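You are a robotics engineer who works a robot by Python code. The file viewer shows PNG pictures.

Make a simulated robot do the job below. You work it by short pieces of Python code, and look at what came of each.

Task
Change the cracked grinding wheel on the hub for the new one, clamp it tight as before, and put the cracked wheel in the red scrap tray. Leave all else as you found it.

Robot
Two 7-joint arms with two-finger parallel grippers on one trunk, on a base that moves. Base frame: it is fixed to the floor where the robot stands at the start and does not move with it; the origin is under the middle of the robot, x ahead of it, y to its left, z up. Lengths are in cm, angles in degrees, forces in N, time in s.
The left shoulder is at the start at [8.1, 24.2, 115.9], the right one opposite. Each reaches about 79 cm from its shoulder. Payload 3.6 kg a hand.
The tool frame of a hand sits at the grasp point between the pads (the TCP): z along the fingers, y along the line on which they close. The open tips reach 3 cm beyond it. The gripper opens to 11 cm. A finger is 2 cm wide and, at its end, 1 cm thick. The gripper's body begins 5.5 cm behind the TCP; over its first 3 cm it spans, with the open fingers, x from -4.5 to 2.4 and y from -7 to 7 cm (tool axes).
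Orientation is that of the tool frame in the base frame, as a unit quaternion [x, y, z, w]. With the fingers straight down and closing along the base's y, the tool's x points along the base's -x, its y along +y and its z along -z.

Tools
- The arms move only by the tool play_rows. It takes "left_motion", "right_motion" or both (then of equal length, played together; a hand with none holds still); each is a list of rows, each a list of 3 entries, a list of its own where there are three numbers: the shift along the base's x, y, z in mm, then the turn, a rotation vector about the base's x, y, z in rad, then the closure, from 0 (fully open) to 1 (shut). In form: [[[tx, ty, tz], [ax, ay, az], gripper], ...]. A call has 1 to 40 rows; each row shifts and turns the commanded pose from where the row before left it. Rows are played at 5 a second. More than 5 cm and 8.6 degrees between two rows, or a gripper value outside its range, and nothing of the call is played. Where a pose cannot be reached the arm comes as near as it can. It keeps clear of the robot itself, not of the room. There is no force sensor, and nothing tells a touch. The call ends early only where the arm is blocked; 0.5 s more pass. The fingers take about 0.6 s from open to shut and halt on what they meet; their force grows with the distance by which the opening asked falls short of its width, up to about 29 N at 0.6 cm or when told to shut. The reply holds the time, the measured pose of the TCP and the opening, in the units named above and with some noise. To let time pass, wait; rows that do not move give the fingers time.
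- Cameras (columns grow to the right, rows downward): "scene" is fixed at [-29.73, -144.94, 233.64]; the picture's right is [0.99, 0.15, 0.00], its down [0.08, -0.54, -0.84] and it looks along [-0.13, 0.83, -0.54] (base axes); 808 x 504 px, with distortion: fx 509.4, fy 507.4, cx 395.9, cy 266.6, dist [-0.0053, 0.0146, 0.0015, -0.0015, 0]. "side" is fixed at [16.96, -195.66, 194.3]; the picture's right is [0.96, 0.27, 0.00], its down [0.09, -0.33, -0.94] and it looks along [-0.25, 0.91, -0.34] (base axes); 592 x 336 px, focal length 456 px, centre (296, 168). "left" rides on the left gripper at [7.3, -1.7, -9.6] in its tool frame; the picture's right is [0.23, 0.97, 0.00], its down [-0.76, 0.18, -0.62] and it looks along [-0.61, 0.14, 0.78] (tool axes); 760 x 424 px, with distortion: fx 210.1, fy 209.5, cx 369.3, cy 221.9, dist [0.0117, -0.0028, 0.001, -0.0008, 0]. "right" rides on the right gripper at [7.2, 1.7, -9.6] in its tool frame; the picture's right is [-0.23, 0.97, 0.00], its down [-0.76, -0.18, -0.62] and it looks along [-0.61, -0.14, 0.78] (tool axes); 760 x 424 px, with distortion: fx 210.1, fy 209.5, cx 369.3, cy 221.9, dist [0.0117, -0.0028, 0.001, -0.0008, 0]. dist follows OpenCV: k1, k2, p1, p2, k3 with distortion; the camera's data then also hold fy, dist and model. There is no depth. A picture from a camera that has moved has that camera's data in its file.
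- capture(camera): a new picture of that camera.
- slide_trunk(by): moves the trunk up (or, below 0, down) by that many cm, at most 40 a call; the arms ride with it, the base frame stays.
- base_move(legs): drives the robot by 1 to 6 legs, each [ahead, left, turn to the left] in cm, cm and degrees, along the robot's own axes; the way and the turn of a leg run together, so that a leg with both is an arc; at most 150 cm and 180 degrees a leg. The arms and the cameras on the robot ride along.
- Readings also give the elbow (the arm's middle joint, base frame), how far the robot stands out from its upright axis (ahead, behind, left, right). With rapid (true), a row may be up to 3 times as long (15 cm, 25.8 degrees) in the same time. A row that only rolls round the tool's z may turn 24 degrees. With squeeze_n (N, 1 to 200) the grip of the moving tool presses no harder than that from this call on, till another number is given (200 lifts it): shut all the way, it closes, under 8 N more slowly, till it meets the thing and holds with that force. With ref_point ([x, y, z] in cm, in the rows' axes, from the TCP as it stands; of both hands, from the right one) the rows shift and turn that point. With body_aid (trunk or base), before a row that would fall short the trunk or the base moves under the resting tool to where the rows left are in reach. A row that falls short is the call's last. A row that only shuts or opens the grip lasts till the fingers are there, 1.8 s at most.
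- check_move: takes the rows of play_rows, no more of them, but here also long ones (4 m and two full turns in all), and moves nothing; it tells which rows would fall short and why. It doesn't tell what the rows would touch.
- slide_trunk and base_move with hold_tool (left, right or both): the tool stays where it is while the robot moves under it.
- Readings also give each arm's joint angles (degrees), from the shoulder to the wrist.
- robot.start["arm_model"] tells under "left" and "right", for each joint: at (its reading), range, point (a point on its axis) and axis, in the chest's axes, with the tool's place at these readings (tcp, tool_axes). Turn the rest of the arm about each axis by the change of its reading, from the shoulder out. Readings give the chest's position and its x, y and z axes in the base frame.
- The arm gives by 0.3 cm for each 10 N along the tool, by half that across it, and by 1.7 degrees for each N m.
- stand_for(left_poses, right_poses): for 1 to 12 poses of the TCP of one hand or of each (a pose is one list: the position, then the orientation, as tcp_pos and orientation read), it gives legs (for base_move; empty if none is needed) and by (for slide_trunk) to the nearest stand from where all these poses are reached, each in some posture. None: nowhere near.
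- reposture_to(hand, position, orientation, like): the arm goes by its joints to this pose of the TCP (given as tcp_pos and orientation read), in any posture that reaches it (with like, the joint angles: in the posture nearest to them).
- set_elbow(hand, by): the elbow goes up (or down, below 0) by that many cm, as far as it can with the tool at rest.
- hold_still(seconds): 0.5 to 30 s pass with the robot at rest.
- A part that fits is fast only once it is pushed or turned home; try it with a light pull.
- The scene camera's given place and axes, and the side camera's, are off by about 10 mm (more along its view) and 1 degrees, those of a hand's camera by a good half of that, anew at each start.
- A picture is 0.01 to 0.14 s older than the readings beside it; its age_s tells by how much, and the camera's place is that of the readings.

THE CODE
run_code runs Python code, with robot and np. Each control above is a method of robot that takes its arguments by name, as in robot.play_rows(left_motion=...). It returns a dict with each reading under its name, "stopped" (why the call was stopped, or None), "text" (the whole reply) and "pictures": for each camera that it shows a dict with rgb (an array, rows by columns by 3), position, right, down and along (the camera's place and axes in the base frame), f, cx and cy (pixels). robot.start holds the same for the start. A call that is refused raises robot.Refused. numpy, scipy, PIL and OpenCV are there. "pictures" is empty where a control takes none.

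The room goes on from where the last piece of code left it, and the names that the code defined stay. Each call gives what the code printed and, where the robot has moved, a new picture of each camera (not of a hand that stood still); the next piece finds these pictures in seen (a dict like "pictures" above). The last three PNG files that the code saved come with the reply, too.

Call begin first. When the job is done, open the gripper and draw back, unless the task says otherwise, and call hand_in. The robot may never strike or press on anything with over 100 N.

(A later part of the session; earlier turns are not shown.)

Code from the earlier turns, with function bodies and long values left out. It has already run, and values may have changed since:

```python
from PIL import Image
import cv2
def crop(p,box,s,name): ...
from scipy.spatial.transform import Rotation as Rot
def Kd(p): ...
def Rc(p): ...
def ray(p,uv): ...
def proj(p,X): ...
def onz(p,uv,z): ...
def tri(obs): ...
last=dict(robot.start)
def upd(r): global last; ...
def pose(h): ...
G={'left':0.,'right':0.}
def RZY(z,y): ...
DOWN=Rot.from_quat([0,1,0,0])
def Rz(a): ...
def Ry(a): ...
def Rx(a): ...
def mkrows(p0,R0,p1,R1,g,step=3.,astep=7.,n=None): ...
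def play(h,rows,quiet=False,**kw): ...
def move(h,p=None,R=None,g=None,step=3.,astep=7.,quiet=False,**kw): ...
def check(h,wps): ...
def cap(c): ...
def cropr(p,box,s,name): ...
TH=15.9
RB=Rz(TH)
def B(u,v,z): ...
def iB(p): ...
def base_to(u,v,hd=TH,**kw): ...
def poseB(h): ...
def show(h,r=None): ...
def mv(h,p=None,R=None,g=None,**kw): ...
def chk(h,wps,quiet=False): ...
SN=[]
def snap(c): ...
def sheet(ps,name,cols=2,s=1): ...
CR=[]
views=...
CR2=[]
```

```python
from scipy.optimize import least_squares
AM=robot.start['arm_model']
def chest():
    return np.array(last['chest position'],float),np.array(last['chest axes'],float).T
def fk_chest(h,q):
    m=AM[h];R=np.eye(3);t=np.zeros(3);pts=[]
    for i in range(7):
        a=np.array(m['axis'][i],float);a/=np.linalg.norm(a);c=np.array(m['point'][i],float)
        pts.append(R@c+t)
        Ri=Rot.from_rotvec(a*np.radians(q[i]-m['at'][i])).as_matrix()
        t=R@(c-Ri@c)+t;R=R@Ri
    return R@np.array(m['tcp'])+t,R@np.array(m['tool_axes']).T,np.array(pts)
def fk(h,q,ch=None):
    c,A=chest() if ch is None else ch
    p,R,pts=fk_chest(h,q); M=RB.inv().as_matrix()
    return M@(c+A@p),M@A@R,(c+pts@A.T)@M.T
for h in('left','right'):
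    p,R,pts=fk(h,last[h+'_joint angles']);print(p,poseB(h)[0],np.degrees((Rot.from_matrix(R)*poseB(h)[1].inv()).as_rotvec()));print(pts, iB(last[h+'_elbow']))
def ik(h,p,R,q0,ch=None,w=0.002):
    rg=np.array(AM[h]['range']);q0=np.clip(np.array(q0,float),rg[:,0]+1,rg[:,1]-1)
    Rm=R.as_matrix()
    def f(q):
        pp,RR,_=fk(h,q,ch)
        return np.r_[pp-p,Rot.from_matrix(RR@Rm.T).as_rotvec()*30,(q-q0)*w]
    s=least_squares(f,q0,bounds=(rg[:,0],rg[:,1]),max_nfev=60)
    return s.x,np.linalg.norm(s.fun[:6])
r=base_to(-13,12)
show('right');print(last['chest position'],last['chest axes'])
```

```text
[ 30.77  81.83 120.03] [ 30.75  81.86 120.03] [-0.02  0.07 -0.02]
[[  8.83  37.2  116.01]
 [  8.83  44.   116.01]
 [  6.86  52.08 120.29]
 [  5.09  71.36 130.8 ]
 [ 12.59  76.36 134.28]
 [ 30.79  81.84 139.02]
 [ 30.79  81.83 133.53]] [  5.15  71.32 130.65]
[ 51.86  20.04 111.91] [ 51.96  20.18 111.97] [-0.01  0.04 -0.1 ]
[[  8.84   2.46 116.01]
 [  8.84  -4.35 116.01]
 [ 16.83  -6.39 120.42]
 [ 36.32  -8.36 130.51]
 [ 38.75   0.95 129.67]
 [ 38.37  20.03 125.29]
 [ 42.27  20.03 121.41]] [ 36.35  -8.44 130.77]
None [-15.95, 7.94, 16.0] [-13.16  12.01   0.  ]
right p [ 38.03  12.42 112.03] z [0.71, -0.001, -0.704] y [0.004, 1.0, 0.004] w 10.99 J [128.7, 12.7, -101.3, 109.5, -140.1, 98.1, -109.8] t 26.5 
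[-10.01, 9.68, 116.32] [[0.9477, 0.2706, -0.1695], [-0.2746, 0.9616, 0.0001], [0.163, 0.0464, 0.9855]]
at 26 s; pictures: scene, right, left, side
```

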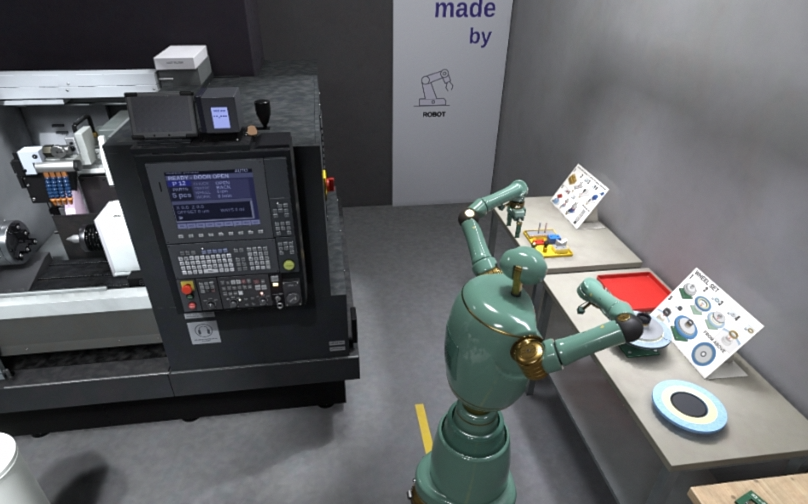

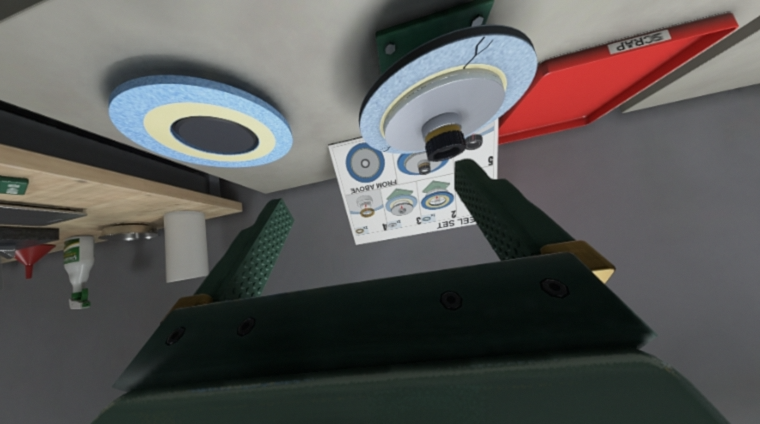

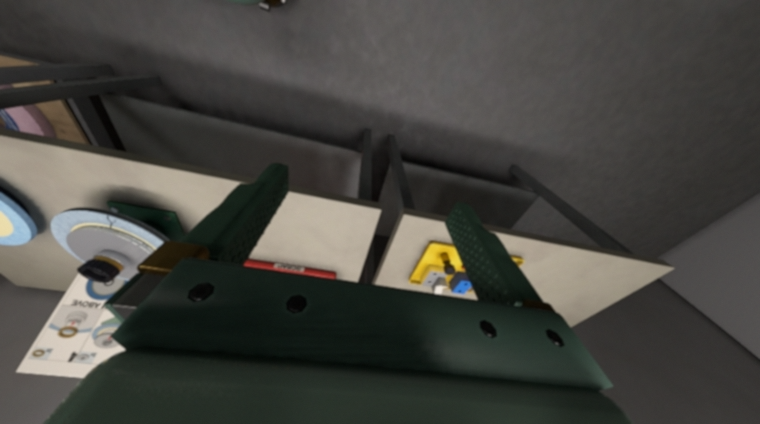

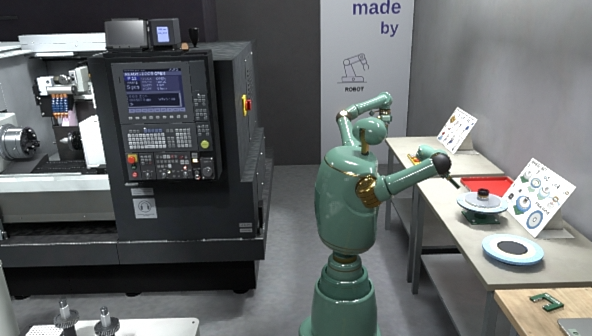

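```python
CR2=[snap('right')]
views=[((42,-14,105),Ry(-45)*DOWN),((40,-16,94),Ry(-70)*DOWN),((38,-4,96),Rz(25)*Ry(-70)*DOWN),((40,16,97),Rz(25)*Ry(-70)*DOWN),((40,20,104),Rz(15)*Ry(-60)*DOWN)]
for p,R in views:
    if chk('right',[(p,R)],True):
        mv('right',p,R); robot.hold_still(seconds=0.5); CR2.append(snap('right'))
sheet(CR2,'a.png')
```

```text
right p [ 42.24 -14.08 104.98] z [0.706, 0.004, -0.708] y [-0.005, 1.0, 0.001] w 10.99 J [124.1, 59.6, -113.8, 123.2, -145.6, 74.3, -126.4] t 29.0 
right hand would fall short: row 1, 2 (row 1: joint 5 at its end (1 is at the shoulder); short by 2.1 cm and 5.0 degrees; another posture of the arm reaches the last pose; with body_aid the robot looks for a place from which the rows are in reach)
right hand would fall short: row 1, 2 (row 1: joint 5 at its end (1 is at the shoulder); short by 2.1 cm and 5.0 degrees; another posture of the arm reaches the last pose; with body_aid the robot looks for a place from which the rows are in reach)
right hand would fall short: row 2, 3, 4 (row 2: joint 5 at its end (1 is at the shoulder); short by 4.6 cm and 5.0 degrees; another posture of the arm reaches the last pose; with body_aid the robot looks for a place from which the rows are in reach)
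right p [ 40.01  20.29 103.99] z [0.838, 0.219, -0.499] y [-0.255, 0.967, -0.003] w 10.99 J [120.3, 1.2, -114.6, 107.0, -164.9, 84.0, -92.5] t 32.3
at 33 s; pictures: scene, right, side, a.png
```

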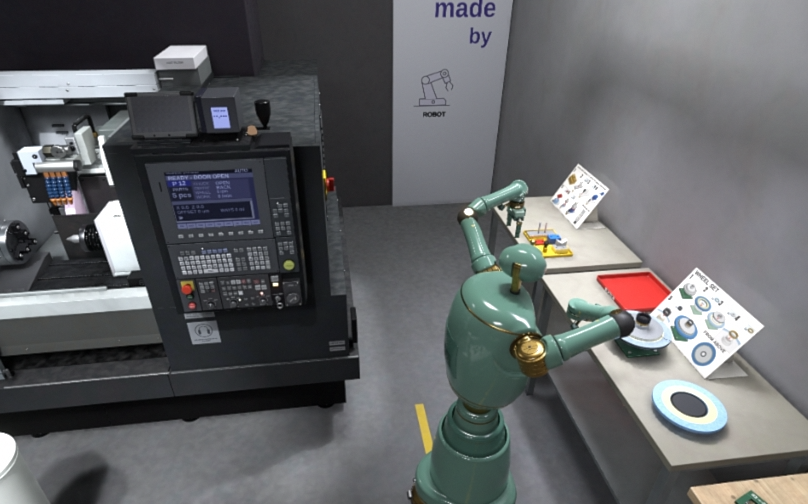

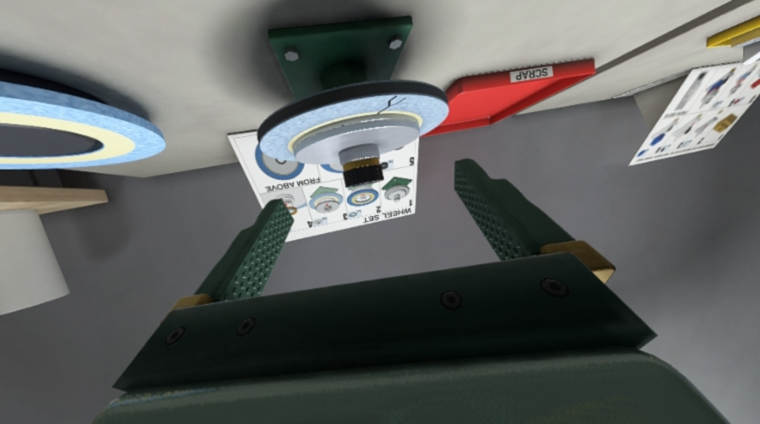

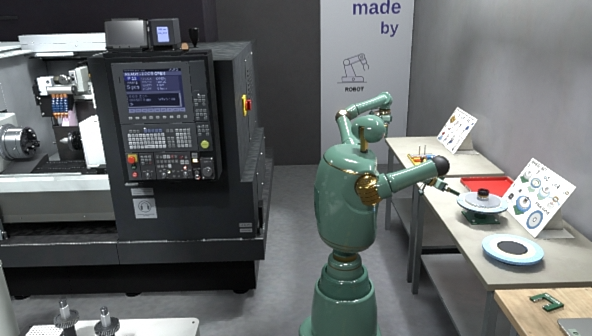

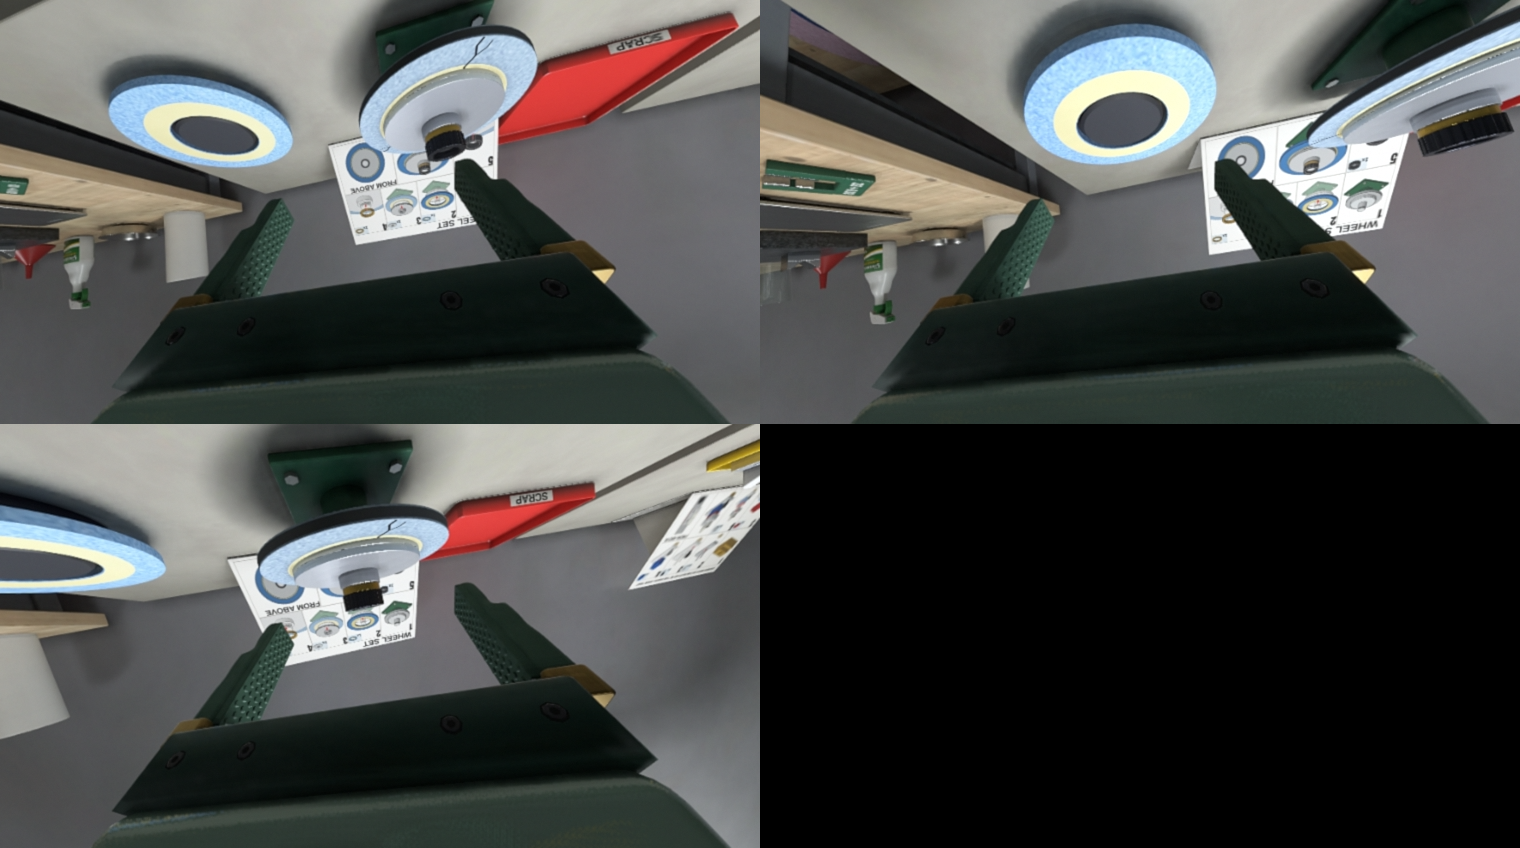

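```python
def gmask(c):
    m=np.full((424,760),255,np.uint8)
    if c=='right':
        poly=[(85,424),(105,385),(170,295),(235,225),(275,190),(300,215),(275,285),(490,255),(448,190),(450,152),(480,152),(560,232),(592,235),(625,270),(665,340),(740,424)]
    else:
        poly=[(40,424),(105,340),(100,300),(150,240),(235,180),(272,158),(295,165),(295,200),(255,262),(470,290),(440,222),(458,196),(478,205),(545,298),(618,385),(635,424)]
    cv2.fillPoly(m,[np.array(poly,np.int32)],0);return m
NOM={}
def nominal(c):
    ps=[p for p in SN if p['cam']==c]
    t=np.mean([p['tR'].inv().apply(p['position']-p['tp']) for p in ps],0)
    R=Rot.from_matrix([p['tR'].inv().as_matrix()@Rc(p) for p in ps]).mean()
    print('spread',np.std([p['tR'].inv().apply(p['position']-p['tp']) for p in ps],0))
    NOM[c]=(t,R);return t,R
print(nominal('right'))
CAL={'left':np.zeros(6),'right':np.zeros(6)}
def cal(p,d=None):
    c=p['cam']
    if c not in CAL: return p
    d=CAL[c] if d is None else d
    M=Rc(p); q=dict(p)
    q['position']=p['position']+M@d[:3]
    M2=M@Rot.from_rotvec(np.radians(d[3:])).as_matrix()
    q['right'],q['down'],q['along']=M2.T
    return q
sift=cv2.SIFT_create(contrastThreshold=0.02)
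def feats(p):
    if 'kp' not in p:
        g=cv2.cvtColor(p['rgb'],cv2.COLOR_RGB2GRAY);g=cv2.resize(g,None,fx=2,fy=2,interpolation=cv2.INTER_CUBIC)
        m=cv2.resize(gmask(p['cam']),None,fx=2,fy=2,interpolation=cv2.INTER_NEAREST)
        k,d=sift.detectAndCompute(g,m);p['kp']=(np.array([x.pt for x in k])-0.25+0.5)/2-0.5;p['de']=d
    return p['kp'],p['de']
def norm(p,uv):
    K,d=Kd(p);x=cv2.undistortPoints(np.array(uv,float)[:,None],K,d)[:,0];x=np.c_[x,np.ones(len(x))];return x/np.linalg.norm(x,axis=1)[:,None]
def epi(a,b,xa,xb):
    va=xa@Rc(a).T;vb=xb@Rc(b).T;t=b['position']-a['position'];t=t/np.linalg.norm(t)
    na=np.cross(t,va);nb=np.cross(t,vb)
    return np.sum(na*vb,1)/np.sqrt(np.sum(na**2,1)+np.sum(nb**2,1))*210
def pairs(ps):
    out=[];bf=cv2.BFMatcher()
    for i,a in enumerate(ps):
        for b in ps[i+1:]:
            if np.linalg.norm(a['position']-b['position'])<2: continue
            ka,da=feats(a);kb,db=feats(b)
            ms=[m for m,n in bf.knnMatch(da,db,k=2) if m.distance<0.72*n.distance]
            if len(ms)<5: continue
            xa=norm(a,ka[[m.queryIdx for m in ms]]);xb=norm(b,kb[[m.trainIdx for m in ms]])
            e=epi(cal(a),cal(b),xa,xb);ok=abs(e)<5
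            if ok.sum()>=5: out.append((a,b,xa[ok],xb[ok]))
    return out
PR=pairs(SN);print([(a['i'],b['i'],len(x)) for a,b,x,_ in PR])
def res(d): return np.concatenate([epi(cal(a,d),cal(b,d),xa,xb) for a,b,xa,xb in PR]+[d/np.array([.5,.5,.5,.6,.6,.6])*0.5])
s=least_squares(res,np.zeros(6),loss='soft_l1',f_scale=0.4)
print(s.x,np.median(abs(res(np.zeros(6)))),np.median(abs(s.fun)),np.sqrt(np.diag(np.linalg.inv(s.jac.T@s.jac)))*0.4)
```

```text
spread [0.07 0.1  0.09]
(array([ 7.28,  1.7 , -9.58]), Rotation.from_matrix(array([[-0.23, -0.76, -0.61],
                            [ 0.97, -0.18, -0.14],
                            [-0.  , -0.62,  0.78]])))
[(0, 1, 68), (0, 2, 30), (0, 3, 54), (0, 4, 28), (0, 5, 36), (0, 6, 12), (1, 2, 53), (1, 3, 27), (1, 4, 18), (2, 3, 41), (2, 4, 18), (2, 5, 8), (2, 7, 10), (3, 4, 192), (3, 5, 73), (3, 6, 53), (3, 7, 80), (4, 5, 156), (4, 6, 77), (4, 7, 100), (5, 6, 79), (5, 7, 128), (6, 7, 42)]
[ 0.21  0.29  0.75  0.69  0.11 -0.03] 0.6117495122349235 0.31666226691136046 [0.02 0.04 0.03 0.05 0.03 0.02]
at 33 s; pictures: none, as the robot has not moved
```

```python
CAL['right']=s.x.copy()
T=[]
for i in range(8):
    r=robot.capture(camera='right');p=r['pictures']['right']
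    T.append(np.r_[r['right_tcp_pos'],p['position'],np.array(p['along'])*57,np.array(r['right_orientation'])*114])
print(np.std(T,0), r['time_s'])
cropr(SN[7],(230,5,470,200),5,'a.png')
cropr(SN[6],(240,10,480,180),5,'b.png')
crop(SN[0],(270,15,500,235),5,'c.png')
```

```text
Traceback (most recent call last):
  File "code13", line 6, in <module>
    T.append(np.r_[r['right_tcp_pos'],p['position'],np.array(p['along'])*57,np.array(r['right_orientation'])*114])
                   ~^^^^^^^^^^^^^^^^^
KeyError: 'right_tcp_pos'
at 33 s; pictures: none, as the robot has not moved
```

```python
print(r.keys(), r['text'])
T=[]
for i in range(6):
    r0=upd(robot.hold_still(seconds=0.5))
    r=robot.capture(camera='right');p=r['pictures']['right']
    T.append(np.r_[r0['right_tcp_pos'],p['position'],np.array(p['along'])*57,np.array(r0['right_orientation'])*114])
print(np.array(T));print(np.std(T,0))
cropr(SN[7],(230,5,470,200),5,'a.png')
cropr(SN[6],(240,10,480,180),5,'b.png')
crop(SN[0],(270,15,500,235),5,'c.png')
```

```text
dict_keys(['stopped', 'text', 'taken', 'pictures']) taken
[[ 32.87  30.35 104.11  21.72  25.69 102.44  52.18  21.56   7.82 -26.22  95.19  14.93  55.06]
 [ 32.89  30.34 104.11  21.75  25.69 102.45  52.18  21.57   7.8  -26.22  95.19  14.93  55.06]
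 [ 32.92  30.35 104.09  21.78  25.7  102.44  52.18  21.57   7.78 -26.22  95.19  14.93  55.06]
 [ 32.92  30.35 104.08  21.78  25.7  102.43  52.19  21.57   7.77 -26.22  95.19  14.93  55.06]
 [ 32.92  30.35 104.08  21.78  25.7  102.43  52.18  21.57   7.77 -26.22  95.19  14.93  55.06]
 [ 32.92  30.35 104.08  21.78  25.7  102.43  52.18  21.57   7.77 -26.22  95.19  14.93  55.06]]
[0.02 0.   0.01 0.02 0.   0.01 0.   0.   0.02 0.   0.   0.   0.  ]
at 36 s; pictures: scene, side, a.png, b.png, c.png
```

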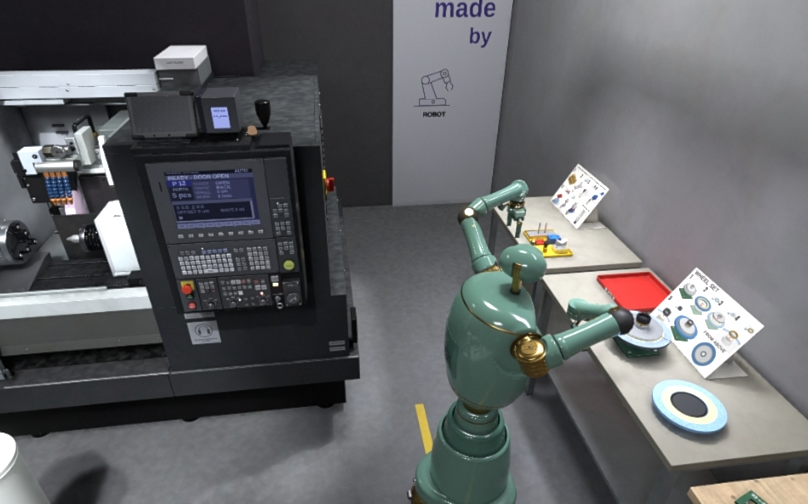

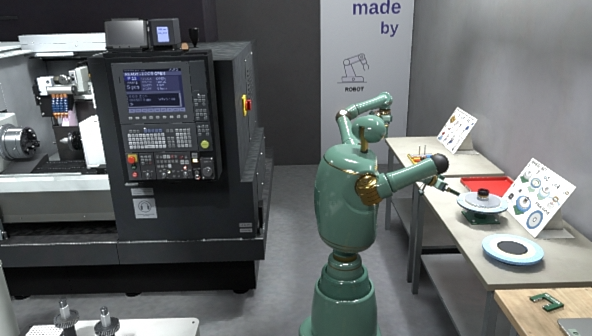

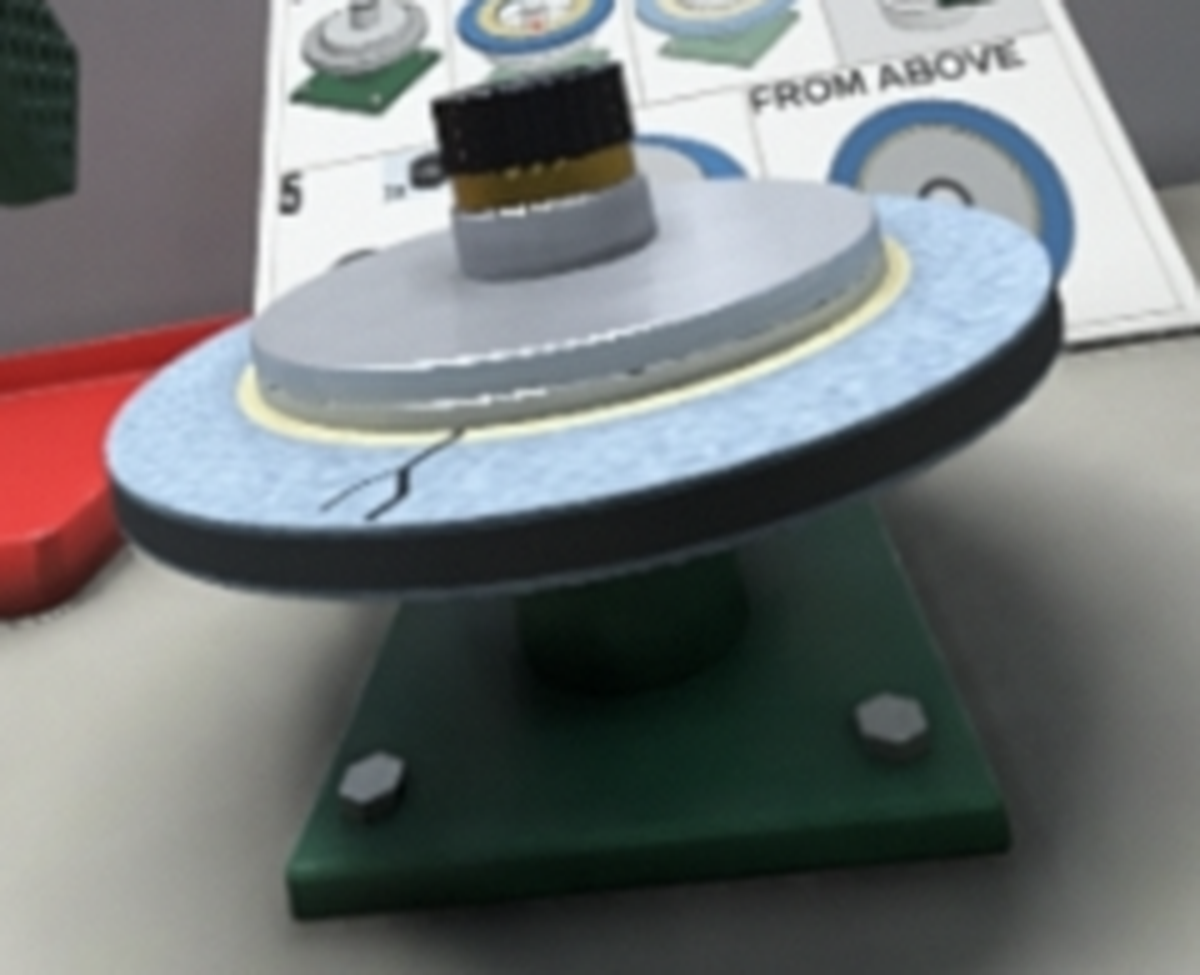

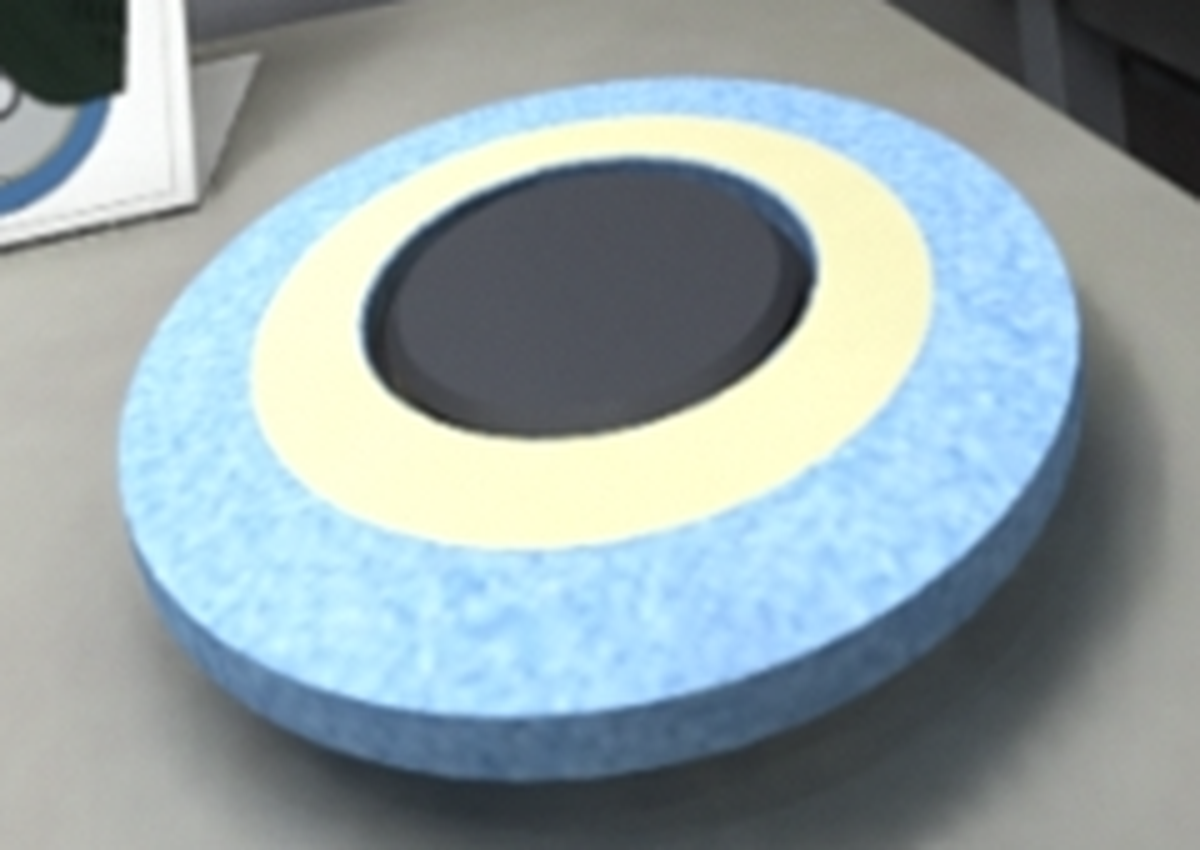

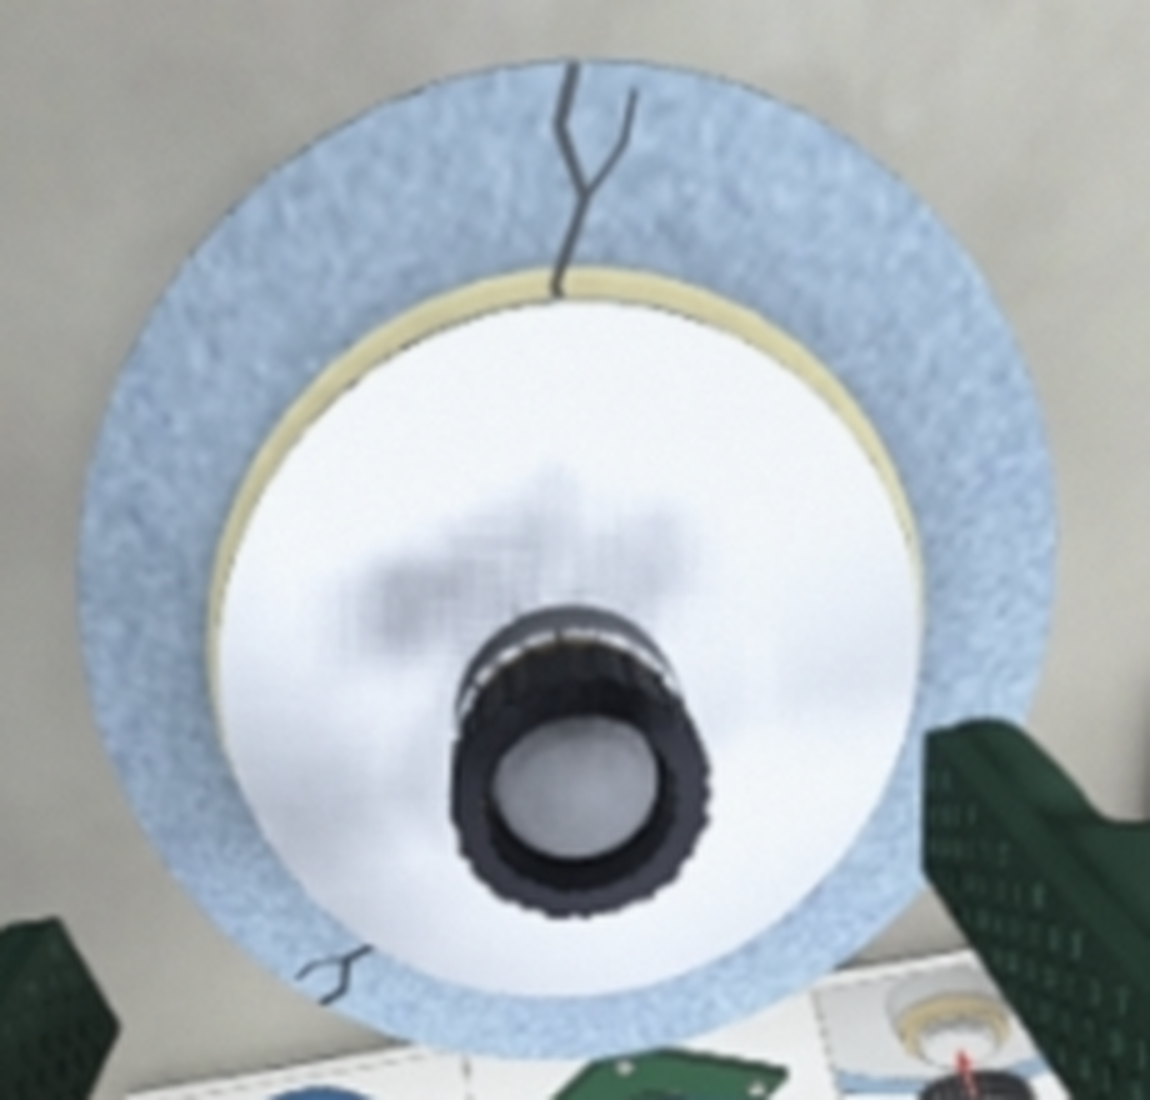

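```python
_snap=snap
def snap(c,wait=0.5):
    if wait: upd(robot.hold_still(seconds=wait))
    return _snap(c)
from scipy.ndimage import map_coordinates, gaussian_filter
def circ(c,z,r,n=90,a=None):
    a=np.linspace(0,2*np.pi,n,endpoint=False) if a is None else a
    return np.c_[c[0]+r*np.cos(a),c[1]+r*np.sin(a),np.full(len(a),z)]
def overlay(p,curves,box,s,name=None,rot=True,pts=()):
    q=cal(p);im=np.array(Image.fromarray(p['rgb']).crop(box).resize((int((box[2]-box[0])*s),int((box[3]-box[1])*s)),Image.BICUBIC))
    cols=[(255,0,0),(0,255,0),(255,0,255),(0,255,255),(255,160,0),(255,255,0),(80,80,255)]
    for i,X in enumerate(curves):
        X=np.atleast_2d(X);X=X[(X-q['position'])@q['along']>0.5]
        if len(X)==0: continue
        uv=(proj(q,X)+0.5-box[:2])*s-0.5
        for x,y in uv:
            if abs(x)<5e3 and abs(y)<5e3: cv2.circle(im,(int(round(x)),int(round(y))),1 if len(X)>3 else 3,cols[i%7],-1)
    if rot: im=im[::-1,::-1]
    if name: Image.fromarray(im).save(name)
    return im
def px(box,s,X,Y,rot=True):
    return (box[2]-X/s-0.5,box[3]-Y/s-0.5) if rot else (box[0]+X/s-0.5,box[1]+Y/s-0.5)
b7=(230,5,470,200);b6=(240,10,480,180);b0=(270,15,500,235)
print(tri([(cal(SN[0]),px(b0,5,587,195,False)),(cal(SN[7]),px(b7,5,405,470))]))
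def fitc(X):
    X=np.array(X);A=np.c_[2*X[:,:2],np.ones(len(X))];s=np.linalg.lstsq(A,(X[:,:2]**2).sum(1),rcond=None)[0]
    r=np.sqrt(s[2]+s[0]**2+s[1]**2);return s[:2],r,np.std(np.linalg.norm(X[:,:2]-s[:2],axis=1))
zc=tri([(cal(SN[0]),px(b0,5,587,195,False)),(cal(SN[7]),px(b7,5,405,470))])[0][2]
print(fitc([onz(cal(SN[0]),px(b0,5,*p,False),zc) for p in[(600,58),(78,570),(1057,530),(550,1060),(230,210),(900,170)]]))
print(fitc([onz(cal(SN[7]),px(b7,5,*p),zc) for p in[(106,450),(330,530),(700,462),(1055,270),(930,197),(200,335)]]))
for z in (89,90,91):
  print(z,fitc([onz(cal(SN[6]),px(b6,5,*p),z) for p in[(118,460),(520,718),(1080,330),(700,76),(900,612),(300,185)]]),
    fitc([onz(cal(SN[0]),p,z) for p in[(66,137),(110,107),(245,200),(205,240),(130,217)]]))
```

```text
(array([49.5 , 25.64, 94.76]), [0.13, 0.13])
(array([59.52, 23.31]), np.float64(12.418392471219759), np.float64(0.029218025926861686))
(array([59.92, 23.25]), np.float64(12.631123337203189), np.float64(0.1863979124832683))
89 (array([ 59.38, -14.92]), np.float64(12.839043560408832), np.float64(0.03644207435591796)) (array([ 58.67, -14.52]), np.float64(12.683397500113298), np.float64(0.2064445151043363))
90 (array([ 57.8 , -14.77]), np.float64(12.123437830092227), np.float64(0.03441091392632744)) (array([ 58.4 , -13.37]), np.float64(12.302074277710352), np.float64(0.20023781159714932))
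91 (array([ 56.22, -14.63]), np.float64(11.407832099775584), np.float64(0.03237975349673365)) (array([ 58.12, -12.22]), np.float64(11.920751055307248), np.float64(0.19403110808996418))
at 36 s; pictures: none, as the robot has not moved
```

```python
def edges(p,X,T,rng=2.5,thr=8,d=None):
    # X points, T tangents -> edge points found along the normals
    q=cal(p,d);ok=(X-q['position'])@q['along']>2
    uv=proj(q,X);t=proj(q,X+T*0.01)-uv;n=np.c_[-t[:,1],t[:,0]];n/=np.linalg.norm(n,axis=1)[:,None]+1e-12
    H,W=p['rgb'].shape[:2]
    ok&=(uv[:,0]>4)&(uv[:,0]<W-5)&(uv[:,1]>4)&(uv[:,1]<H-5)
    if p['cam'] in CAL and not p.get('nomask'):
        m=gmask(p['cam']);ok&=m[np.clip(uv[:,1],0,423).astype(int),np.clip(uv[:,0],0,759).astype(int)]>0
    if 'sm' not in p: p['sm']=[gaussian_filter(p['rgb'][...,k].astype(float),0.6) for k in range(3)]
    ss=np.arange(-rng-0.5,rng+0.51,0.125);S=uv[:,None]+n[:,None]*ss[None,:,None]
    S=np.nan_to_num(S).clip(-10,2000)
    I=np.stack([map_coordinates(c,[S[...,1],S[...,0]],order=3,mode='nearest') for c in p['sm']],-1)
    g=np.linalg.norm(I[:,8:]-I[:,:-8],axis=2);sc=ss[4:-4];k=g.argmax(1)
    ok&=(g.max(1)>thr)&(k>0)&(k<len(sc)-1)
    return ok,uv+n*sc[k][:,None],n
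def cedges(p,c,z,r,n=72,side=None,**kw):
    a=np.linspace(0,2*np.pi,n,endpoint=False);X=circ(c,z,r,a=a);T=np.c_[-np.sin(a),np.cos(a),0*a]
    ok,e,nn=edges(p,X,T,**kw)
    if side is not None:
        f=np.sum((cal(p)['position'][:2]-X[:,:2])*np.c_[np.cos(a),np.sin(a)],1)
        ok&=(f>0.5) if side>0 else (f<-0.5)
    return a[ok],e[ok],nn[ok]
# params: cal(6), hub c(2), old z, r, new c(2), z, r, blotter r, bore r
x=np.r_[CAL['right'],59.6,23.3,94.76,12.45,58.6,-14.7,89.4,12.5,8.6,5.1]
def circles(x): return [(x[6:8],x[8],x[9]),(x[10:12],x[12],x[13]),(x[10:12],x[12],x[14]),(x[10:12],x[12],x[15])]
print(fitc([onz(cal(SN[6]),px(b6,5,*p),89.4) for p in[(252,380),(520,548),(933,290),(660,115)]]),fitc([onz(cal(SN[6]),px(b6,5,*p),89.4) for p in[(362,335),(540,437),(818,260),(630,156)]]))
for it,rng in enumerate([4,3,2,1.5]):
    E=[]
    for p in SN:
        for k,(c,z,r) in enumerate(circles(x)):
            a,e,n=cedges(p,c,z,r,rng=rng,d=x[:6],thr=15)
            if len(a)>5:E.append((p,k,a,e,n))
    def res2(x):
        C=circles(x)
        return np.concatenate([np.sum((proj(cal(p,x[:6]),circ(*C[k],a=a))-e)*n,1) for p,k,a,e,n in E]+[res(x[:6])])
    s=least_squares(res2,x,loss='cauchy',f_scale=0.4);x=s.x;print(x,np.median(abs(s.fun)))
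CAL['right']=x[:6].copy();X0=x.copy()
for p,k,a,e,n in E:
    rr=np.sum((proj(cal(p),circ(*circles(x)[k],a=a))-e)*n,1);print((p['i'],k,len(a),round(np.median(abs(rr)),2)),end=' ')
```

```text
(array([ 58.73, -14.87]), np.float64(9.259681386822178), np.float64(0.04129313935225532)) (array([ 58.68, -14.89]), np.float64(6.345324144221582), np.float64(0.05842056148061244))
[  0.26   0.09   0.63   0.39   0.14  -0.05  59.62  23.23  94.65  12.48  58.67 -14.77  89.37  12.5    9.31   5.45] 0.33084990223947514
[  0.25   0.09   0.63   0.39   0.16  -0.06  59.62  23.23  94.64  12.48  58.7  -14.79  89.36  12.51   9.32   6.18] 0.3121031421877031
[  0.25   0.06   0.6    0.32   0.17  -0.05  59.62  23.23  94.64  12.48  58.68 -14.78  89.35  12.51   9.32   6.35] 0.3122442227541849
[  0.25   0.07   0.6    0.31   0.17  -0.04  59.62  23.24  94.65  12.49  58.68 -14.78  89.35  12.51   9.32   6.36] 0.3096958376373577
(0, 0, 36, np.float64(0.26)) (0, 1, 68, np.float64(0.14)) (0, 2, 72, np.float64(0.12)) (0, 3, 72, np.float64(0.3)) (1, 0, 18, np.float64(0.78)) (1, 1, 16, np.float64(0.1)) (1, 2, 18, np.float64(0.12)) (1, 3, 26, np.float64(0.07)) (2, 0, 23, np.float64(0.21)) (2, 1, 30, np.float64(0.57)) (2, 2, 28, np.float64(0.35)) (2, 3, 24, np.float64(0.56)) (3, 0, 33, np.float64(0.5)) (3, 1, 10, np.float64(0.7)) (3, 2, 8, np.float64(0.69)) (3, 3, 6, np.float64(0.58)) (4, 0, 34, np.float64(0.13)) (4, 1, 42, np.float64(0.23)) (4, 2, 46, np.float64(0.12)) (4, 3, 50, np.float64(0.42)) (5, 0, 63, np.float64(0.26)) (5, 1, 69, np.float64(0.37)) (5, 2, 72, np.float64(0.5)) (5, 3, 72, np.float64(0.28)) (6, 0, 31, np.float64(0.4)) (6, 1, 72, np.float64(0.13)) (6, 2, 72, np.float64(0.36)) (6, 3, 72, np.float64(0.21)) (7, 0, 49, np.float64(0.39)) (7, 1, 32, np.float64(0.38)) (7, 2, 33, np.float64(0.47)) (7,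 3, 32, np.float64(0.67))
at 36 s; pictures: none, as the robot has not moved
```

```python
HC=X0[6:8].copy();NC=X0[10:12].copy()
def tang(p,uv,c):
    o,v=ray(cal(p),uv);t=((c-o[:2])@v[:2])/(v[:2]@v[:2]);X=o+t*v;return round(float(np.linalg.norm(X[:2]-c)),2),round(float(X[2]),2)
def cyl(p,uv,c,r,far=False):
    o,v=ray(cal(p),uv);t=((c-o[:2])@v[:2])/(v[:2]@v[:2]);d=np.linalg.norm(o[:2]+t*v[:2]-c)
    t+=(1 if far else -1)*np.sqrt(max(r*r-d*d,0))/np.linalg.norm(v[:2]);return round(float((o+t*v)[2]),2)
p=SN[7];f=lambda X,Y:px(b7,5,X,Y)
for n,q in dict(nutTL=(432,98),nutTR=(623,62),nutBL=(442,165),nutBR=(635,135),ringL=(454,190),ringR=(636,160),bossL=(453,225),bossR=(653,200),bossLb=(460,270),flL=(250,340),flR=(879,215),colL=(520,630),colR=(748,600)).items(): print(n,tang(p,f(*q),HC))
print('nut bot',cyl(p,f(540,162),HC,2.5),'ring bot',cyl(p,f(545,203),HC,2.4),'boss bot',cyl(p,f(555,277),HC,2.6),'flange top',cyl(p,f(570,342),HC,8.7),'wheel top',cyl(p,f(600,492),HC,12.5),'wheel bot',cyl(p,f(610,572),HC,12.5))
print('new top',cyl(SN[6],px(b6,5,520,718),NC,12.5),'bot',cyl(SN[6],px(b6,5,525,782),NC,12.5))
print('plate corner',tri([(cal(SN[7]),f(1012,850)),(cal(SN[5]),(374.5,33))]))
print('sheet corner',tri([(cal(SN[6]),px(b6,5,196,206)),(cal(SN[3]),(237,102)),(cal(SN[4]),(267.5,122)),(cal(SN[7]),(227,133))]))
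print('bench corner',tri([(cal(SN[6]),(326,194)),(cal(SN[5]),(269,193)),(cal(SN[4]),(218,188))]))
cv=[circ(HC,94.65,12.5),circ(HC,93.05,12.5),circ(HC,96.4,8.7),circ(HC,98.2,2.55,40),circ(HC,99.2,2.4,40),circ(HC,101.2,2.5,40),circ(HC,101.2,1.75,30)]
overlay(SN[7],cv,(300,90,430,200),8,'a.png');overlay(SN[4],cv,(330,20,450,140),8,'b.png');overlay(SN[0],cv,(300,65,470,225),6,'c.png')
```

```text
nutTL (2.69, 101.07)
nutTR (3.01, 101.01)
nutBL (2.76, 99.13)
nutBR (2.91, 98.9)
ringL (2.55, 98.37)
ringR (2.79, 98.2)
bossL (2.76, 97.42)
bossR (3.03, 97.02)
bossLb (2.8, 96.16)
flL (8.71, 95.92)
flR (8.94, 95.91)
colL (2.98, 86.59)
colR (3.3, 86.21)
nut bot 98.96 ring bot 97.87 boss bot 95.99 flange top 96.07 wheel top 94.71 wheel bot 93.46
new top 89.32 bot 88.08
plate corner (array([52.85, 15.65, 84.64]), [0.02, 0.02])
sheet corner (array([76.91, -0.16, 85.22]), [0.2, 0.32, 0.13, 0.2])
bench corner (array([102.56, -35.7 ,  84.57]), [0.41, 0.93, 0.56])
at 36 s; pictures: a.png, b.png, c.png
```

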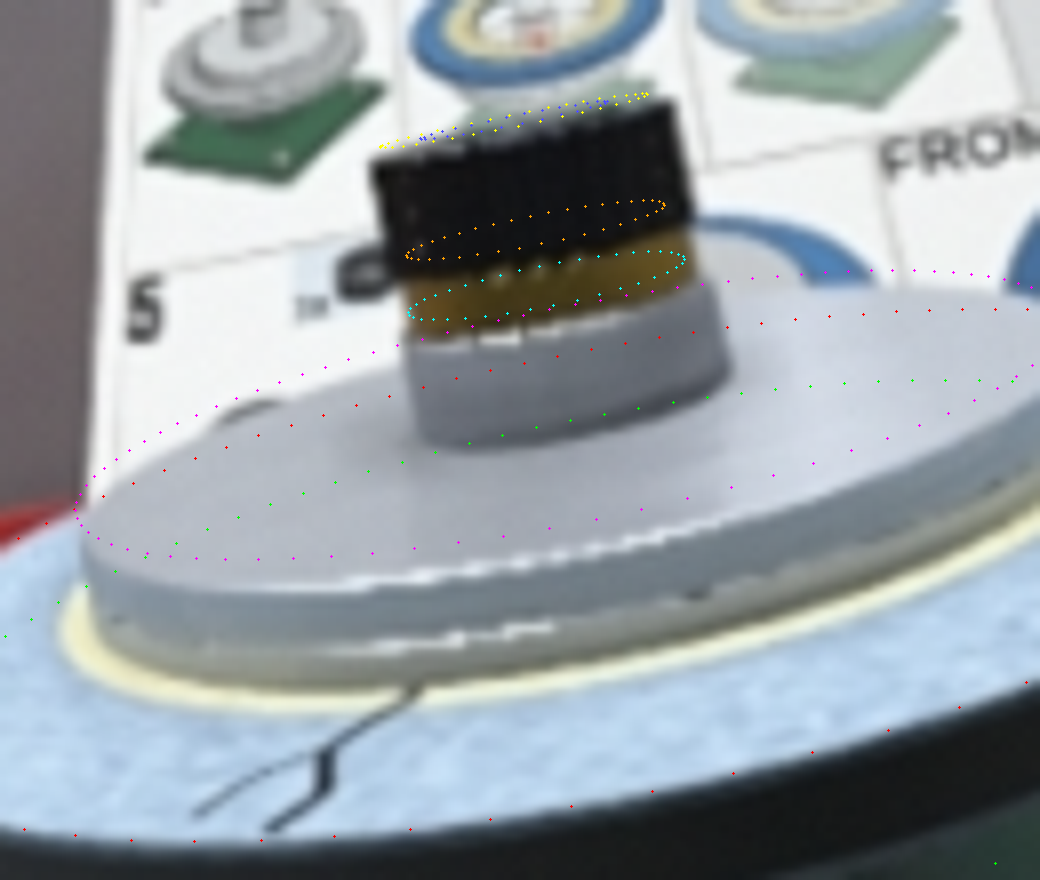

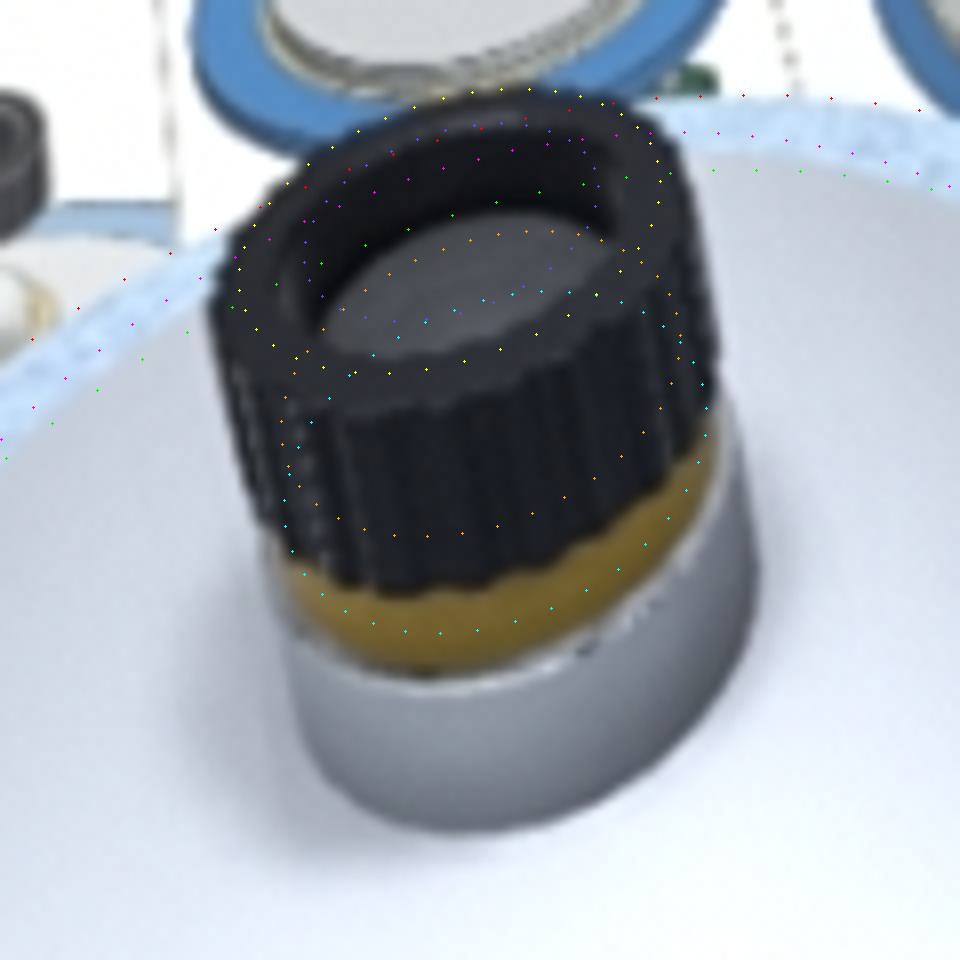

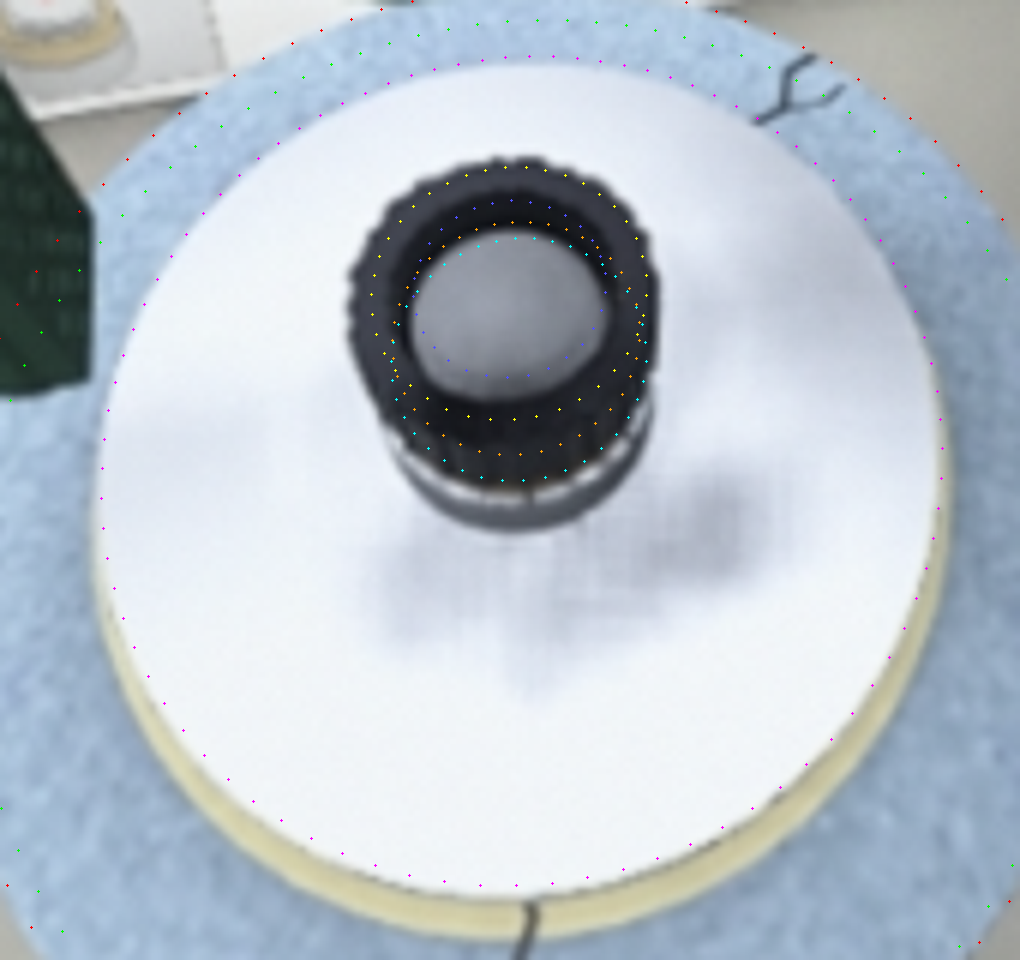

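```python
p=snap('right');print(p['tR'].inv().apply(p['position']-p['tp']), p['tR'].inv().apply(cal(p)['position']-p['tp']))
def T2B(p,X): return p['tp']+p['tR'].apply(np.array(X,float))
def seg(a,b,n=20): return np.linspace(a,b,n)
cv=[]
for sy in(-1,1):
    cv.append(T2B(p,np.vstack([seg((1,5.5*sy,-5.5),(1,5.5*sy,3),35),seg((-1,5.5*sy,-5.5),(-1,5.5*sy,3),35),seg((1,5.5*sy,3),(-1,5.5*sy,3),9),seg((1,5.5*sy,3),(1,6.5*sy,3),5)])))
cv.append(T2B(p,seg((2.4,-7,-5.5),(2.4,7,-5.5),57)))
cv.append(T2B(p,seg((2.4,-7,-8.5),(2.4,7,-8.5),57)))
p2=dict(p);p2['rgb']=(255*(SN[0]['rgb']/255.)**0.55).astype(np.uint8)
overlay(p2,cv,(90,170,330,424),4,'a.png',rot=False);overlay(p2,cv,(430,140,700,394),4,'b.png',rot=False)
def tool_on(p,uv,ax,val):
    o,v=ray(cal(p),uv);o=p['tR'].inv().apply(o-p['tp']);v=p['tR'].inv().apply(v);return o+v*(val-o[ax])/v[ax]
for uv in[(455,163),(455,187),(281,199),(293,221)]: print(uv,tool_on(p,uv,1,5.5 if uv[0]>370 else -5.5))
```

```text
[ 7.39  1.69 -9.53] [ 6.93  1.84 -9.11]
(455, 163) [1.22 5.5  2.26]
(455, 187) [-0.3   5.5   2.16]
(281, 199) [ 1.   -5.5   2.77]
(293, 221) [-0.83 -5.5   2.68]
at 36 s; pictures: scene, side, a.png, b.png
```

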